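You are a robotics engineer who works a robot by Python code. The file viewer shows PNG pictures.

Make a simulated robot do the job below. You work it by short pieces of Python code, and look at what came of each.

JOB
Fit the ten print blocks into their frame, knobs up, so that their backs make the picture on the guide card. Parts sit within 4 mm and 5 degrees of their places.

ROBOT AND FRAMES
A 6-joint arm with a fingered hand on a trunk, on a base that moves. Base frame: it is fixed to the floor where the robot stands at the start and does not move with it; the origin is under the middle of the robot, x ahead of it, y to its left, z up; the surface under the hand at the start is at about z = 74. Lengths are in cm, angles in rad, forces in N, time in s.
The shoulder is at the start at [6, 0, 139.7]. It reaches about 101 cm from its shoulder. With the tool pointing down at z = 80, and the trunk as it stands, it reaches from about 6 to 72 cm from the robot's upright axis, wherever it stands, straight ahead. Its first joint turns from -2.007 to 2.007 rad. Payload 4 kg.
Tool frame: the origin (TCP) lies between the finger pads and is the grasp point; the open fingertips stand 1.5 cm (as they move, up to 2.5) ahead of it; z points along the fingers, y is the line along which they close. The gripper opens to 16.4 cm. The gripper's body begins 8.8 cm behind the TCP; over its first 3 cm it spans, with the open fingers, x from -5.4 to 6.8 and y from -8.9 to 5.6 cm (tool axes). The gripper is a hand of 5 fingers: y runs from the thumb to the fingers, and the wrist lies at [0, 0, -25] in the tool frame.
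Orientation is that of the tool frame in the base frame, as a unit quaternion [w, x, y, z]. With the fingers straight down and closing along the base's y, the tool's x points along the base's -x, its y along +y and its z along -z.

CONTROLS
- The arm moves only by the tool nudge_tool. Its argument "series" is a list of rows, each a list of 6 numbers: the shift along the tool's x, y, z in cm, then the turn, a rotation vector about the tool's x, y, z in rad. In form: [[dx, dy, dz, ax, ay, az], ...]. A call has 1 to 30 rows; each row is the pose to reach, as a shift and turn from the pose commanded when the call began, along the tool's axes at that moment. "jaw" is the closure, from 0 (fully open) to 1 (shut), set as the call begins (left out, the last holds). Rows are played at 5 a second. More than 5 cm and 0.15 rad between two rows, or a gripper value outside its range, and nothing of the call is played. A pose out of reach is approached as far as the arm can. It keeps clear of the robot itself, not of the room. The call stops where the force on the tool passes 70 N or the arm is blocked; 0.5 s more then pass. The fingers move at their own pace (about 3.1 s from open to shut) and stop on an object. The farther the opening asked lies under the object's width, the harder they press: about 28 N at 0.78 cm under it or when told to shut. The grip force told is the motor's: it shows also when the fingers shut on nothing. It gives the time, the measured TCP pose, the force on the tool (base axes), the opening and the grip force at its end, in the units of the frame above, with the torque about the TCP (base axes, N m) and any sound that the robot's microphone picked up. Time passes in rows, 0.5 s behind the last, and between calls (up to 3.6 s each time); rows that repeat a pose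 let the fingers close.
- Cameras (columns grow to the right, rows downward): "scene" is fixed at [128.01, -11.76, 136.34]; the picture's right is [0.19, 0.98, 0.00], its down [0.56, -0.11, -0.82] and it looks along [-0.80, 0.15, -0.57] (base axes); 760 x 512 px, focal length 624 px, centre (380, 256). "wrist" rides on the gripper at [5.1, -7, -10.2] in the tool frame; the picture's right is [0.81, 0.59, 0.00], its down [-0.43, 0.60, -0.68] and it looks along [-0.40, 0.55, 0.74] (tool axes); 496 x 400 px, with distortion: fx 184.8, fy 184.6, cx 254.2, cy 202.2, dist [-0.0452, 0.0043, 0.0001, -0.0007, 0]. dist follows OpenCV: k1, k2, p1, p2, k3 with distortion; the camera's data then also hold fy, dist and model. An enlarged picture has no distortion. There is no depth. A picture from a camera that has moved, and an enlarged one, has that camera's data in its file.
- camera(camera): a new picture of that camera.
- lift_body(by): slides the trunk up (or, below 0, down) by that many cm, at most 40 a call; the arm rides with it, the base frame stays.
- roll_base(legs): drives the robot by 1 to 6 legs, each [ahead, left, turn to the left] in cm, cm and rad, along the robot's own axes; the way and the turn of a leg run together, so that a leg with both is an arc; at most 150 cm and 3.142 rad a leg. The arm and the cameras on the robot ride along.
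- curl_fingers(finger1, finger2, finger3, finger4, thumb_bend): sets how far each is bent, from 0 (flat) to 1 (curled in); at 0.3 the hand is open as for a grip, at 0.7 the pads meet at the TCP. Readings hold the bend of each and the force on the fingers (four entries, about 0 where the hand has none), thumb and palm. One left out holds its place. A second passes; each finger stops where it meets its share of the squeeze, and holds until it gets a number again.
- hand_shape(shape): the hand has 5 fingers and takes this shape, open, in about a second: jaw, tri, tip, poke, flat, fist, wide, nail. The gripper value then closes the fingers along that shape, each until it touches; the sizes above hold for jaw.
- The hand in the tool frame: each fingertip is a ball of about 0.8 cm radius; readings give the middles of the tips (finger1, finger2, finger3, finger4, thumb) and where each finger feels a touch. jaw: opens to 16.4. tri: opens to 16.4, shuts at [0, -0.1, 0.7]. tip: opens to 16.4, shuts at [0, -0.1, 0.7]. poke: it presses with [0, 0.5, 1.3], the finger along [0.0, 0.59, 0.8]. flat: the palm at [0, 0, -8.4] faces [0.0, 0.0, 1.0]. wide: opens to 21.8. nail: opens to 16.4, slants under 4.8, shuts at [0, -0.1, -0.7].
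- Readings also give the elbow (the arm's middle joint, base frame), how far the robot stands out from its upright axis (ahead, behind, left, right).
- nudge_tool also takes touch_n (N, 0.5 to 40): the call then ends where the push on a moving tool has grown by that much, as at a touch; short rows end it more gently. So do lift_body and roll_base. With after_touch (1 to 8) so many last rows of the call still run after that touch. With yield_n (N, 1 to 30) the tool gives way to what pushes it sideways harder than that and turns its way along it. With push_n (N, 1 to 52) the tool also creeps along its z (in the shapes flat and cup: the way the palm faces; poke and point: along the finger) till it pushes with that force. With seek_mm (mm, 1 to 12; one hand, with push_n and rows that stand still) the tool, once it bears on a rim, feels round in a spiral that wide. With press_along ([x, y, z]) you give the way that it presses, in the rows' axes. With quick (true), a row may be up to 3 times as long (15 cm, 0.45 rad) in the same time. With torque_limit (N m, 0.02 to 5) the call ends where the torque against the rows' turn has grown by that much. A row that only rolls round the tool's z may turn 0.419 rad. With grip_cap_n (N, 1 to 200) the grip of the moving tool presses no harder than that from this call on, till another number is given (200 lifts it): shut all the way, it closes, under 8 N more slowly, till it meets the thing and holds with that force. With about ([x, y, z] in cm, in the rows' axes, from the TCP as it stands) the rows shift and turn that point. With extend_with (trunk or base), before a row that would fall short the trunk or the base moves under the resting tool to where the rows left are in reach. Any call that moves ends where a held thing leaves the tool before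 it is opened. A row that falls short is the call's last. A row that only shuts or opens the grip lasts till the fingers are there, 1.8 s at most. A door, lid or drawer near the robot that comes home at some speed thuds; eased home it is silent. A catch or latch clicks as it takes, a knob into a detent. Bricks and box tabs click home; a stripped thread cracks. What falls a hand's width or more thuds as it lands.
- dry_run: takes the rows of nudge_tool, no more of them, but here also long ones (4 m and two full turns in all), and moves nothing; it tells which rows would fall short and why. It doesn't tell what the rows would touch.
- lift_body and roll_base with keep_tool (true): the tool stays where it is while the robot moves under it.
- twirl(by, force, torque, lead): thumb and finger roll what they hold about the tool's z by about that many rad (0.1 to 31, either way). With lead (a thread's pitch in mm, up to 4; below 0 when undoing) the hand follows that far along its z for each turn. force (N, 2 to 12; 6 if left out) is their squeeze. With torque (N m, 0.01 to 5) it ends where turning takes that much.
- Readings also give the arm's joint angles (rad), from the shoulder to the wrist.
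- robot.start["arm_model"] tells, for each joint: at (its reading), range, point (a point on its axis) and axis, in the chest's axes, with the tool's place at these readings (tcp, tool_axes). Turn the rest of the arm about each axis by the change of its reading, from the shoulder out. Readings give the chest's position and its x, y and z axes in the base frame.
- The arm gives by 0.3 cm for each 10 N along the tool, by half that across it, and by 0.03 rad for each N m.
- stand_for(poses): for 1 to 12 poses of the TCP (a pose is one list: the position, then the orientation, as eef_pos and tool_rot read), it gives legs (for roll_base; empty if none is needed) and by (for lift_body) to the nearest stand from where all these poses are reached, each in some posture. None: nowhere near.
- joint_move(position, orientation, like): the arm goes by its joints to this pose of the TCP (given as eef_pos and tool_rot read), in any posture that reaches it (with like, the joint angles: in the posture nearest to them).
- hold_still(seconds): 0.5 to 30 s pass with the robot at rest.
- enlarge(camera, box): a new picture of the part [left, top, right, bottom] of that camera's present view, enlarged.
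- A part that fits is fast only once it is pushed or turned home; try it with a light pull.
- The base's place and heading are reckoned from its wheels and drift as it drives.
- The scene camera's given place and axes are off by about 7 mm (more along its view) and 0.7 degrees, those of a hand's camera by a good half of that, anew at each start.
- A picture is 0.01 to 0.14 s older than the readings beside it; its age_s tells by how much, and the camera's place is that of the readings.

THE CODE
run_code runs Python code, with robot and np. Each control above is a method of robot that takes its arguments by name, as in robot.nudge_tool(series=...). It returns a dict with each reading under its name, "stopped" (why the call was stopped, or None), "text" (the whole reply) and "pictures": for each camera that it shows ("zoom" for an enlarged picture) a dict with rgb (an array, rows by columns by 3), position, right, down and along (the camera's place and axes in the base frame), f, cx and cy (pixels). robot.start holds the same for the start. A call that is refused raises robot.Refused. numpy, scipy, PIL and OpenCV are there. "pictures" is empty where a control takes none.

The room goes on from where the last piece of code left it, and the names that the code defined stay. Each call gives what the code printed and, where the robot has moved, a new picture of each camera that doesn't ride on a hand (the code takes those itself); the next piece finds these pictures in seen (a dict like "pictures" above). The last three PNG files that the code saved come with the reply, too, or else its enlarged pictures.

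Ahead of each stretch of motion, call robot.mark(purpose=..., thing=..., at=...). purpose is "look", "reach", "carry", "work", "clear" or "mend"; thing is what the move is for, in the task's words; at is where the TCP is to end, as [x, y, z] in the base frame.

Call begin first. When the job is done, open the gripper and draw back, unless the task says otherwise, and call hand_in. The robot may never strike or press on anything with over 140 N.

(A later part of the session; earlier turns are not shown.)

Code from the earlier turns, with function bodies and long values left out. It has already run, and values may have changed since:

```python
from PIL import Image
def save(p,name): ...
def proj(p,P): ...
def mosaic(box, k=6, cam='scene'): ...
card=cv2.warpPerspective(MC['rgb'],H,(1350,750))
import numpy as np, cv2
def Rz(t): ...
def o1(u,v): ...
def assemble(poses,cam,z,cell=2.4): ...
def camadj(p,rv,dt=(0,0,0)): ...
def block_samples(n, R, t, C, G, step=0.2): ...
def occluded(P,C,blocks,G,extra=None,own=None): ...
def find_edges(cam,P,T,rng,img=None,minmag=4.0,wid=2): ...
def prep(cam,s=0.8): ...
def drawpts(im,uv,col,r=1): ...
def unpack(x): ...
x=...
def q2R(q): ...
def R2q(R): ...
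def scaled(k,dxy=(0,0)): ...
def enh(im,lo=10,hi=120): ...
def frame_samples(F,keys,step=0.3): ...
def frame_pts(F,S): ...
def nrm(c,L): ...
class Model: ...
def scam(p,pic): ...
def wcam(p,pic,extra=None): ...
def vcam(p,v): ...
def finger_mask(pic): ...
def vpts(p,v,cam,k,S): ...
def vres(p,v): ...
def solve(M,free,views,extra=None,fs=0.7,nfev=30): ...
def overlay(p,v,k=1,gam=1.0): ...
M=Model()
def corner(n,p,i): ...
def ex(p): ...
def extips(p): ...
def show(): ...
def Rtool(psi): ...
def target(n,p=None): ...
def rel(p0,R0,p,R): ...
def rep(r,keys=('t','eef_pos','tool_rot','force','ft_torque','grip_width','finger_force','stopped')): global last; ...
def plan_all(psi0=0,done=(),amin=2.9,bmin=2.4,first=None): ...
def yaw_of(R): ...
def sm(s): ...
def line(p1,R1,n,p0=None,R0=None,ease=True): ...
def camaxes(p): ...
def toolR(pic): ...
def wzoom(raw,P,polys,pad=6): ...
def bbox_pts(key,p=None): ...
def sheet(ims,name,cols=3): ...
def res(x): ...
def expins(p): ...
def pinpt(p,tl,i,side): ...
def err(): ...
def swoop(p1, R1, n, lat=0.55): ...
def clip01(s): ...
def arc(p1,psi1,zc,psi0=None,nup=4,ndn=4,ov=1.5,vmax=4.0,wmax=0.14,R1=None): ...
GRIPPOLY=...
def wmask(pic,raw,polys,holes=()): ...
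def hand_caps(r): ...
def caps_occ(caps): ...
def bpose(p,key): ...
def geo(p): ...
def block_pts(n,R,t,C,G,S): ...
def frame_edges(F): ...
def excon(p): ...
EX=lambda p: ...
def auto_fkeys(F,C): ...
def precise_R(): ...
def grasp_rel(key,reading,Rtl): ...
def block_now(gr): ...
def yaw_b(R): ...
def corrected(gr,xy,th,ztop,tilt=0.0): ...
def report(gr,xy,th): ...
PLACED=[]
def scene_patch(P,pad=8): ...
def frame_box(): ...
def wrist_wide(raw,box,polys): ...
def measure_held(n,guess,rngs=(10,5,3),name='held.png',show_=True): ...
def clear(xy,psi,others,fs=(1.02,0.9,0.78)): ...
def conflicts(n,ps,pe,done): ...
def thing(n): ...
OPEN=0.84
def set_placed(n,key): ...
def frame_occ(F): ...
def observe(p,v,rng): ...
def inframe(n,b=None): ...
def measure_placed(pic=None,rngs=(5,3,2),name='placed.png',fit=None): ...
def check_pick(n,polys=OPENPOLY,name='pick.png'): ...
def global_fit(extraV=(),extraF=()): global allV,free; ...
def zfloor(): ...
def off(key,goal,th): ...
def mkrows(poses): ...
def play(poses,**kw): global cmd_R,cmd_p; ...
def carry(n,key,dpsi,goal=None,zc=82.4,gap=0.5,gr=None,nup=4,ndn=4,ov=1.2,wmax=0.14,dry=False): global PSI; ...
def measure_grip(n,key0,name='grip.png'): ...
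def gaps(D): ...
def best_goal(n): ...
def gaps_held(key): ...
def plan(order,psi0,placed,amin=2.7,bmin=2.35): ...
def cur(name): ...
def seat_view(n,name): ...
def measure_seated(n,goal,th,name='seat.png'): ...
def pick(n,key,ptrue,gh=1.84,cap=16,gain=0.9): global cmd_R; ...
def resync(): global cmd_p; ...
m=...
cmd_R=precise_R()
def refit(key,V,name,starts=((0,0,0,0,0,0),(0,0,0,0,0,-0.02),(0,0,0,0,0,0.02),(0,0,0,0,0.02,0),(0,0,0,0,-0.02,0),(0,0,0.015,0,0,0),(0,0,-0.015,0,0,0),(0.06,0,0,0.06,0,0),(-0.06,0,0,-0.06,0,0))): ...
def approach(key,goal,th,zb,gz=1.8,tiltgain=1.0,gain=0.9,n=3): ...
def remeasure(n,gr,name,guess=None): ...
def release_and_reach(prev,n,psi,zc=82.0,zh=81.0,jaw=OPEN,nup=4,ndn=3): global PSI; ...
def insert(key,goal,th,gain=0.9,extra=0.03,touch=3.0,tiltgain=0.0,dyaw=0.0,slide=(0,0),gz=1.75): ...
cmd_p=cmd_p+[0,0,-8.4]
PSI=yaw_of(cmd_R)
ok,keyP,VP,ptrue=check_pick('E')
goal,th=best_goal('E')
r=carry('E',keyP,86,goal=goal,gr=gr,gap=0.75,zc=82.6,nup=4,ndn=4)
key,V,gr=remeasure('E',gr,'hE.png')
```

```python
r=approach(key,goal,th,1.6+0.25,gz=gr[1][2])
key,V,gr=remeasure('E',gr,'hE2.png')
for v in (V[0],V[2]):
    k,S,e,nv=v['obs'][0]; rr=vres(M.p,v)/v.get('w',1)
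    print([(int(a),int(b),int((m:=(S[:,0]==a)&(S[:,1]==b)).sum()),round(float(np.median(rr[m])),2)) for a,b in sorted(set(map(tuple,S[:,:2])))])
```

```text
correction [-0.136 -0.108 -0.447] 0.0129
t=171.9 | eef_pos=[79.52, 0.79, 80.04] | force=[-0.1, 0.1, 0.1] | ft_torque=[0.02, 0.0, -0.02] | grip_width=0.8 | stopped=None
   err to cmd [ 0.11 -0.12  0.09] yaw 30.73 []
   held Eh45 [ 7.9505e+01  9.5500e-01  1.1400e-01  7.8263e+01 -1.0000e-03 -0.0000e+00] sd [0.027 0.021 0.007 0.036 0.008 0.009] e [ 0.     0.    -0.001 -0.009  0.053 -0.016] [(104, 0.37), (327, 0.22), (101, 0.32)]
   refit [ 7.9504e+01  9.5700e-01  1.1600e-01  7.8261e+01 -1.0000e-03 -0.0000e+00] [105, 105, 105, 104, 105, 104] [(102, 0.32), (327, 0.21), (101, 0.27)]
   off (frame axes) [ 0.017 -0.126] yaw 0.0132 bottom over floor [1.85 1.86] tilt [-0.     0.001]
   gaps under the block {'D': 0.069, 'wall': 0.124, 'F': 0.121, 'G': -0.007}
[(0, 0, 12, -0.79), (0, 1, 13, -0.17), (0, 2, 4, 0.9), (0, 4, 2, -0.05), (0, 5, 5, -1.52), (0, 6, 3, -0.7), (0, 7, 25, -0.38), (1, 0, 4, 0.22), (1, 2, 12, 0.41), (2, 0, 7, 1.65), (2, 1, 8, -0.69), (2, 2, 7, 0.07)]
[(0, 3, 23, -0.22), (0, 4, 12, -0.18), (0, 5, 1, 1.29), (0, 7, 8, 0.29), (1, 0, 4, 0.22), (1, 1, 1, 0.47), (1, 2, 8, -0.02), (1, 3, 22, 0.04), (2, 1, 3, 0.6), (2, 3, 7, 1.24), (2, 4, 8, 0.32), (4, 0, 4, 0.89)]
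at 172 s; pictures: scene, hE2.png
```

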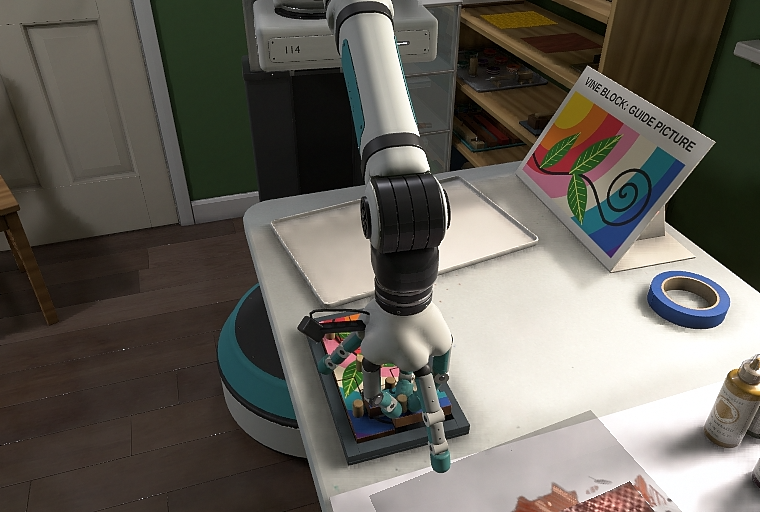

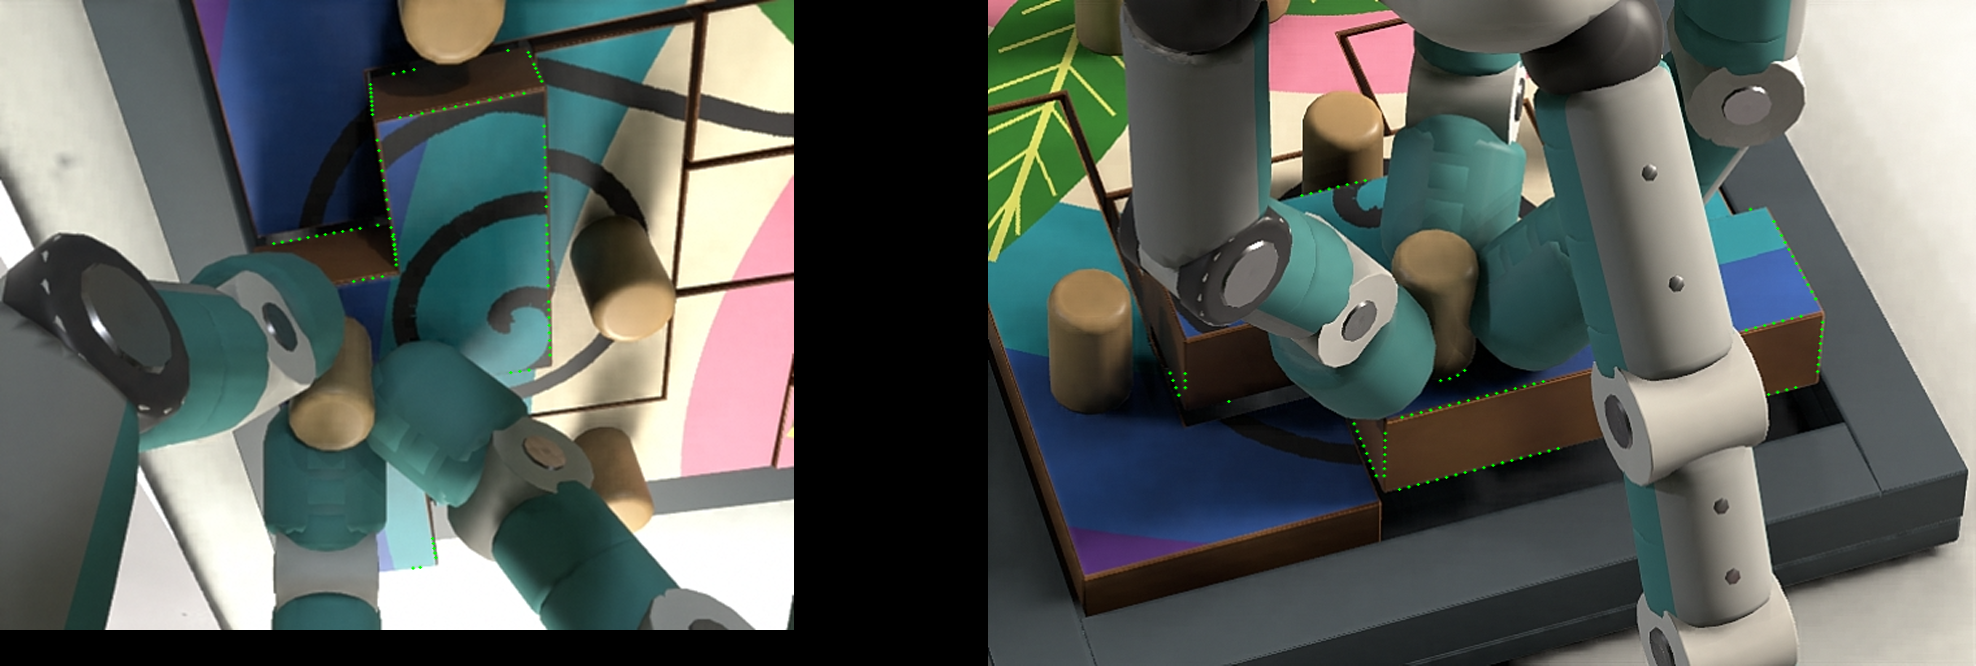

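```python
raw=robot.camera(camera='wrist')['pictures']['wrist']; raw['Rt']=toolR(raw)
pres=V[0]['present']; eid=V[0]['id']; VV=[]
for box in ([255,95,338,162],[255,140,338,207]):
    z_=wrist_wide(raw,box,GRIPPOLY); VV.append(dict(type='w',pic=z_,blocks=[key],present=pres,id=eid,mask=z_['mask'],w=0.6,step=0.1,sg=0.7))
    VV.append(dict(type='w',pic=z_,blocks=['Ff','Gf'],present=pres,id=eid,mask=z_['mask'],w=0.6,step=0.15,sg=0.7))
for rng in (3,2):
    for v in VV+[V[2]]: observe(M.p,v,rng)
    solve(M,['b_'+key,'e_'+eid],VV+[V[1],V[2]],fs=0.5)
print(np.round(M.p['b_'+key],3),np.round(M.sd['b_'+key],3),[(len(x:=vres(M.p,v)),round(float(np.median(abs(x))),2)) for v in VV+[V[1],V[2]]]); off(key,goal,th); gaps_held(key)
sheet([overlay(M.p,VV[0],2,0.7),overlay(M.p,VV[2],2,0.7)],'hE3.png')
```

```text
[ 7.9486e+01  9.7400e-01  1.1900e-01  7.8242e+01 -6.0000e-03  3.0000e-03] [0.02  0.022 0.007 0.03  0.009 0.011] [(94, 0.51), (97, 0.29), (74, 0.32), (71, 0.14), (327, 0.23), (100, 0.37)]
   off (frame axes) [-0.004 -0.112] yaw 0.0165 bottom over floor [1.8  1.87] tilt [0.003 0.006]
   gaps under the block {'D': 0.033, 'wall': 0.142, 'F': 0.087, 'G': -0.007}
at 172 s; pictures: hE3.png
```

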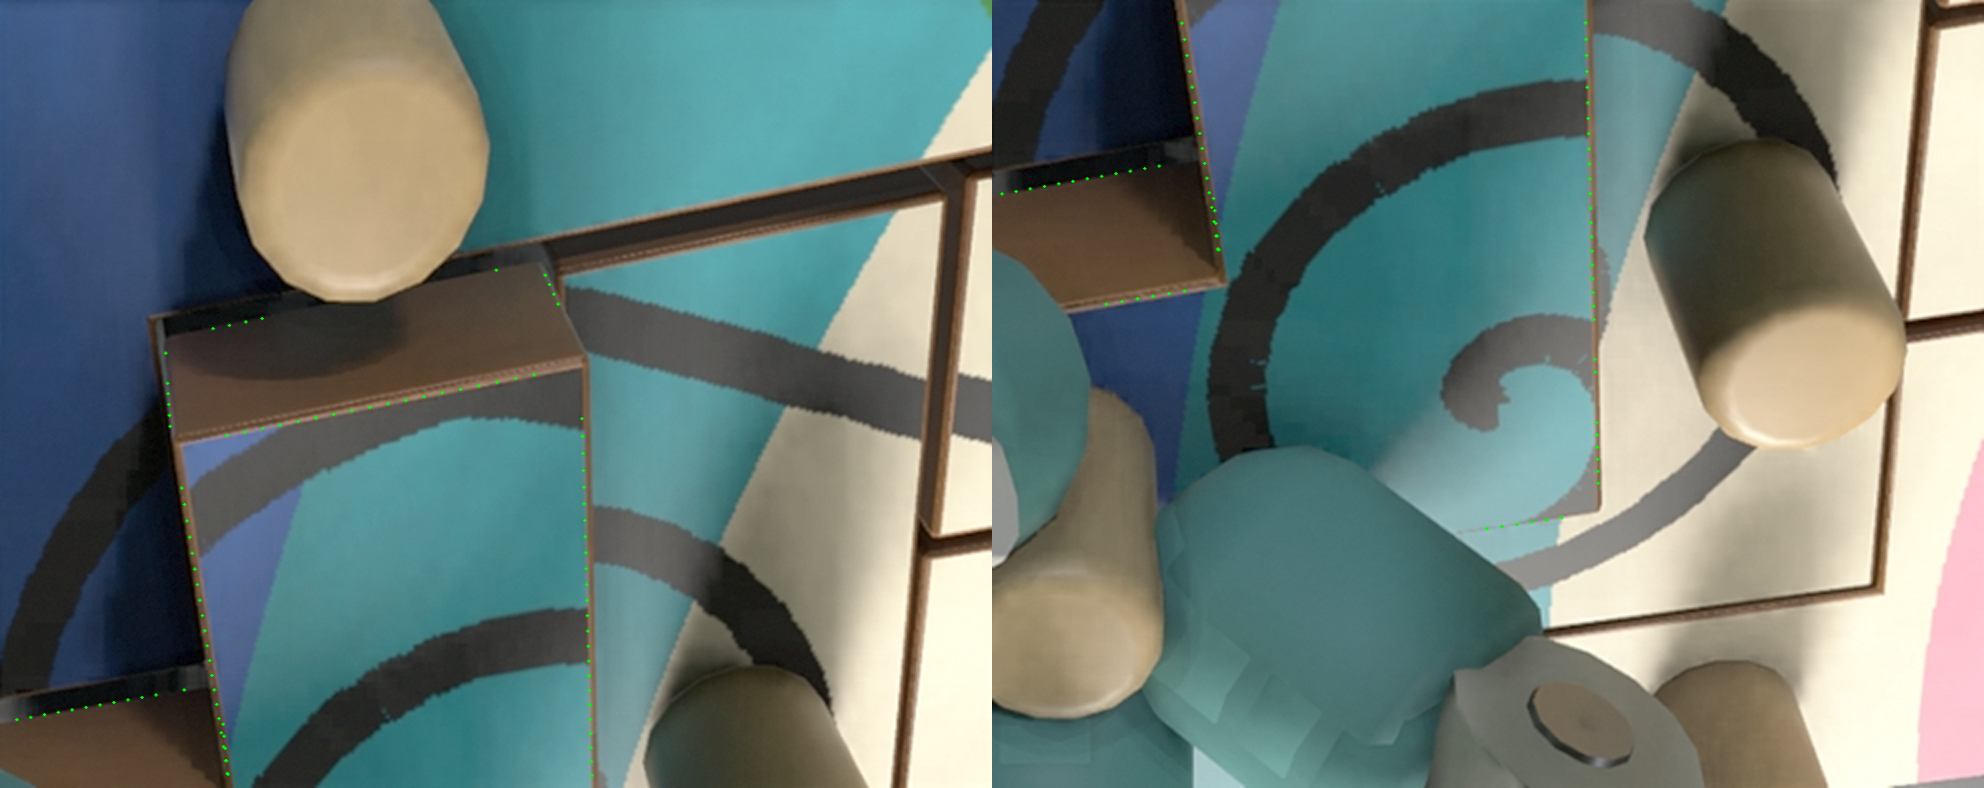

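```python
r=insert(key,goal+[0.0,0.0],th,gain=0.85,gz=gr[1][2],extra=0.08); print(r['finger forces'],r['bend'])
key=measure_seated('E',goal,th,'seatE.png'); print(inframe('E',M.p['b_'+key][:3]),M.p['b_'+key][3]-1.6-zfloor())
```

```text
correction [-0.007  0.096  0.   ] -0.0165 down 1.92
t=173.8 | eef_pos=[79.47, 0.95, 78.15] | force=[0.4, 0.1, 2.6] | ft_torque=[0.01, -0.01, 0.01] | grip_width=0.81 | stopped=None
   err to cmd [ 0.07 -0.05  0.12] yaw 29.79 []
[0.1, 5.9, 8.3, 0.0, 11.7, 0.0] [0.17, 0.68, 0.68, 0.27, 0.68]
   seated [(70, 0.28), (303, 0.28), (47, 0.17)]
   off (frame axes) [-0.112  0.034] yaw -0.0038 bottom over floor [0.   0.02] tilt [ 0.004 -0.001]
   gaps under the block {'D': 0.001, 'wall': 0.102, 'F': -0.032, 'G': 0.155}
[-0.15259579 -0.01975354 -0.0135452 ] 0.00947363435943771
at 174 s; pictures: scene, seatE.png
```

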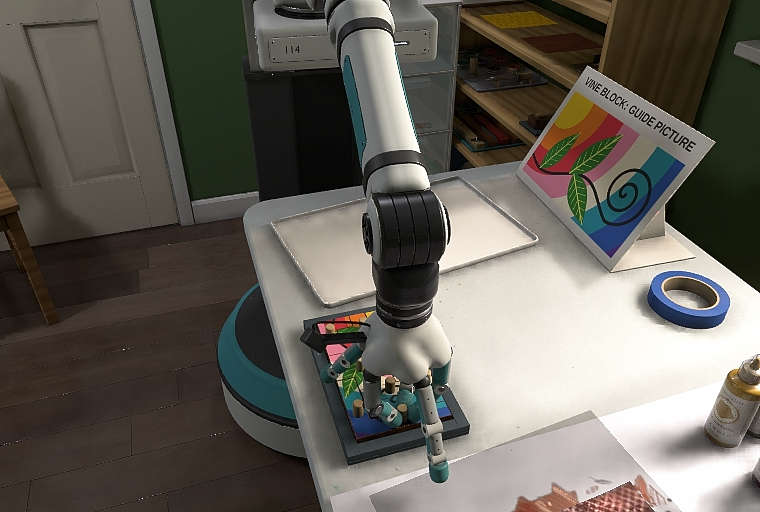

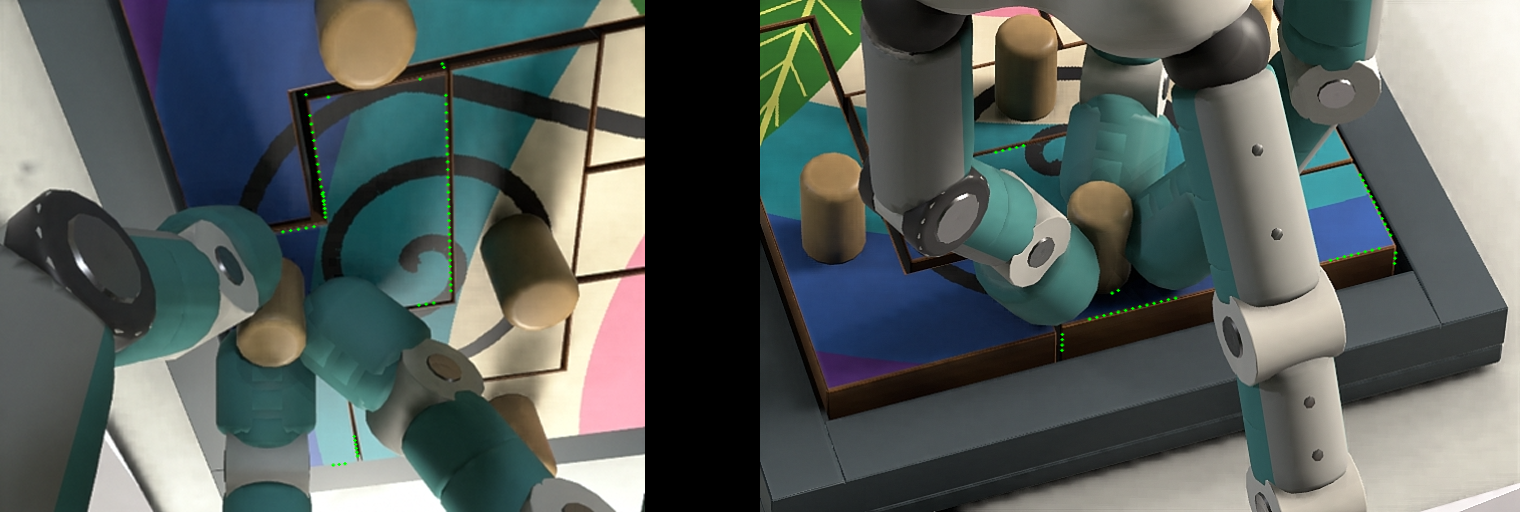

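```python
set_placed('E',key)
robot.mark(purpose='clear',thing=thing('E'),at=[52.0,0.0,96.0])
p0=cmd_p.copy()
r=play([(p0,cmd_R)]*4+[(p0+[0,0,z_],cmd_R) for z_ in (0.8,2.5,4.5,6.0)],jaw=OPEN)
assert not r['stopped'] and r['grip_width']>1.8
pe=np.array([52.0,0.0,96.0]); p1=cmd_p.copy(); n=12
path=[(p1+(pe-p1)*np.array([sm(i/n),sm(i/n),sm(min(i/(0.7*n),1))]),R) for i,(_,R) in enumerate(line(pe,Rtool(0),n),1)]
d=robot.dry_run(series=mkrows(path))['text']; print(d.split('\n')[0]); assert 'every row is in reach' in d
r=play(path,jaw=0.0)
pic=mosaic([295,285,480,470]); vP=measure_placed(pic,name=None); save(pic,'final.png')
# top view beside the card
F=M.p['F']; U,Vv=np.meshgrid(np.arange(1350)+.5,np.arange(750)+.5)
P=np.stack([(U/150-4.5)*2.4,(2.5-Vv/150)*2.4,0*U],-1)@Rz(F[2]).T+np.r_[F[:2],zfloor()+1.6]
uv=(proj(scam(M.p,pic),P)-.5).astype(np.float32); top=cv2.remap(pic['rgb'],uv[...,0],uv[...,1],cv2.INTER_CUBIC)
Image.fromarray(cv2.resize(np.vstack([card,top]),None,fx=0.7,fy=0.7,interpolation=cv2.INTER_AREA)).save('compare.png')
```

```text
t=176.8 | eef_pos=[79.49, 0.84, 84.08] | force=[0.3, -0.8, 0.1] | ft_torque=[-0.02, -0.05, 0.0] | grip_width=2.72 | stopped=None
   err to cmd [ 0.09 -0.16  0.05] yaw 29.79 []
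every row is in reach
t=179.7 | eef_pos=[52.03, -0.12, 96.13] | force=[-1.0, -0.4, -0.1] | ft_torque=[-0.02, 0.0, 0.03] | grip_width=16.37 | stopped=None
   err to cmd [ 0.03 -0.12  0.13] yaw 0.23 []
   frame edge residuals px {'top+x': -0.99, 'top+y': 0.13, 'top-x': 0.13, 'top-y': 0.17} blocks 0.23
    B off (frame axes) cm, rad [-0.05   0.009 -0.004]
    A off (frame axes) cm, rad [-0.026  0.046  0.009]
    J off (frame axes) cm, rad [-0.081  0.019  0.007]
    I off (frame axes) cm, rad [-0.082 -0.04  -0.009]
    H off (frame axes) cm, rad [-0.04  -0.017 -0.016]
    C off (frame axes) cm, rad [0.022 0.025 0.012]
    D off (frame axes) cm, rad [-0.049 -0.019  0.004]
    F off (frame axes) cm, rad [-0.108  0.002 -0.017]
    G off (frame axes) cm, rad [-0.082 -0.083 -0.   ]
    E off (frame axes) cm, rad [-0.182 -0.037 -0.018]
at 180 s; pictures: scene, final.png, compare.png
```

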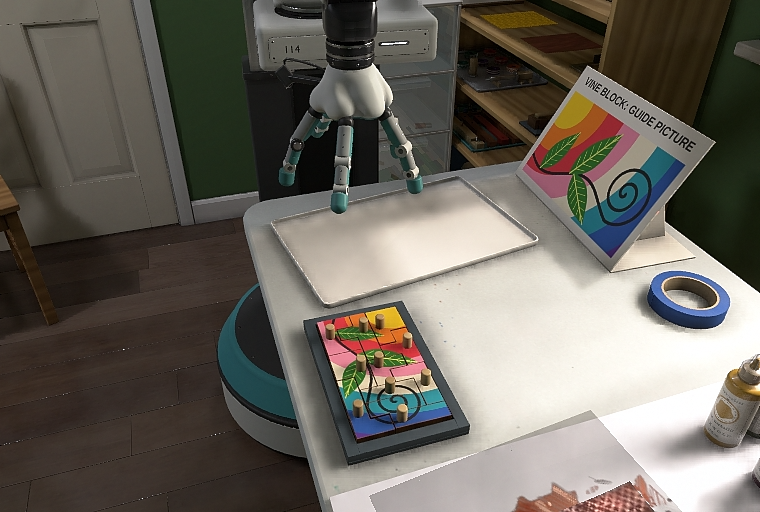

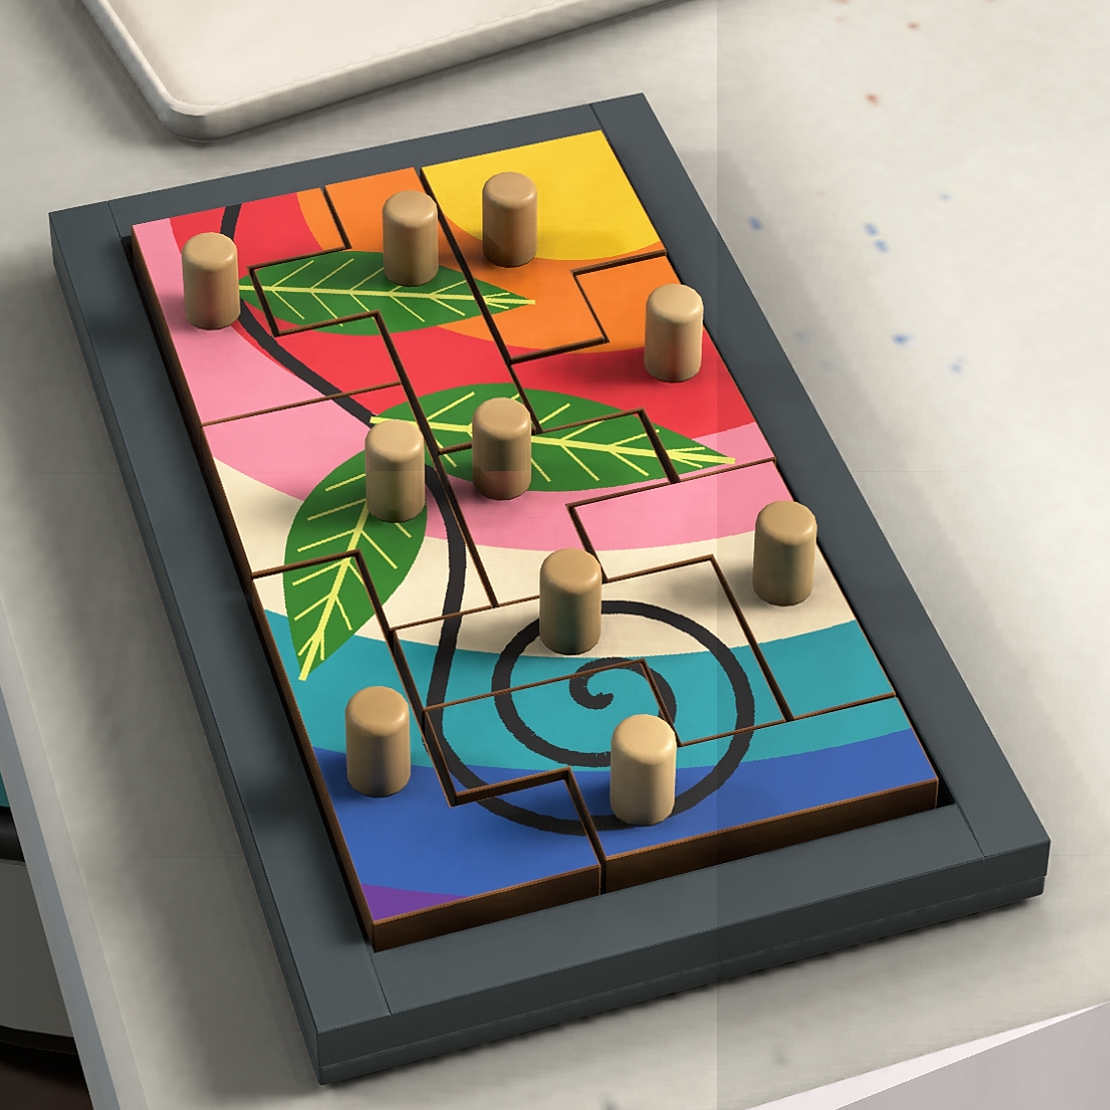

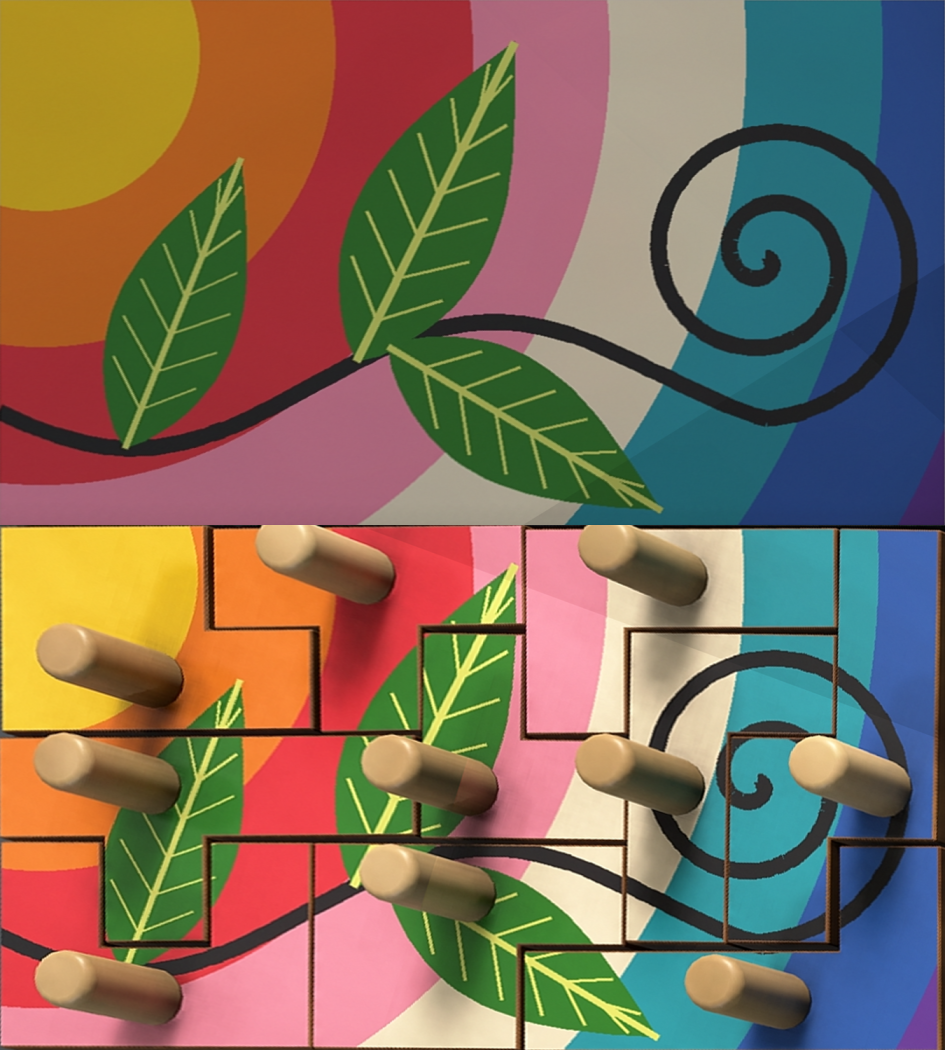

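Request:
hand_in()

```text
Handed in.
```

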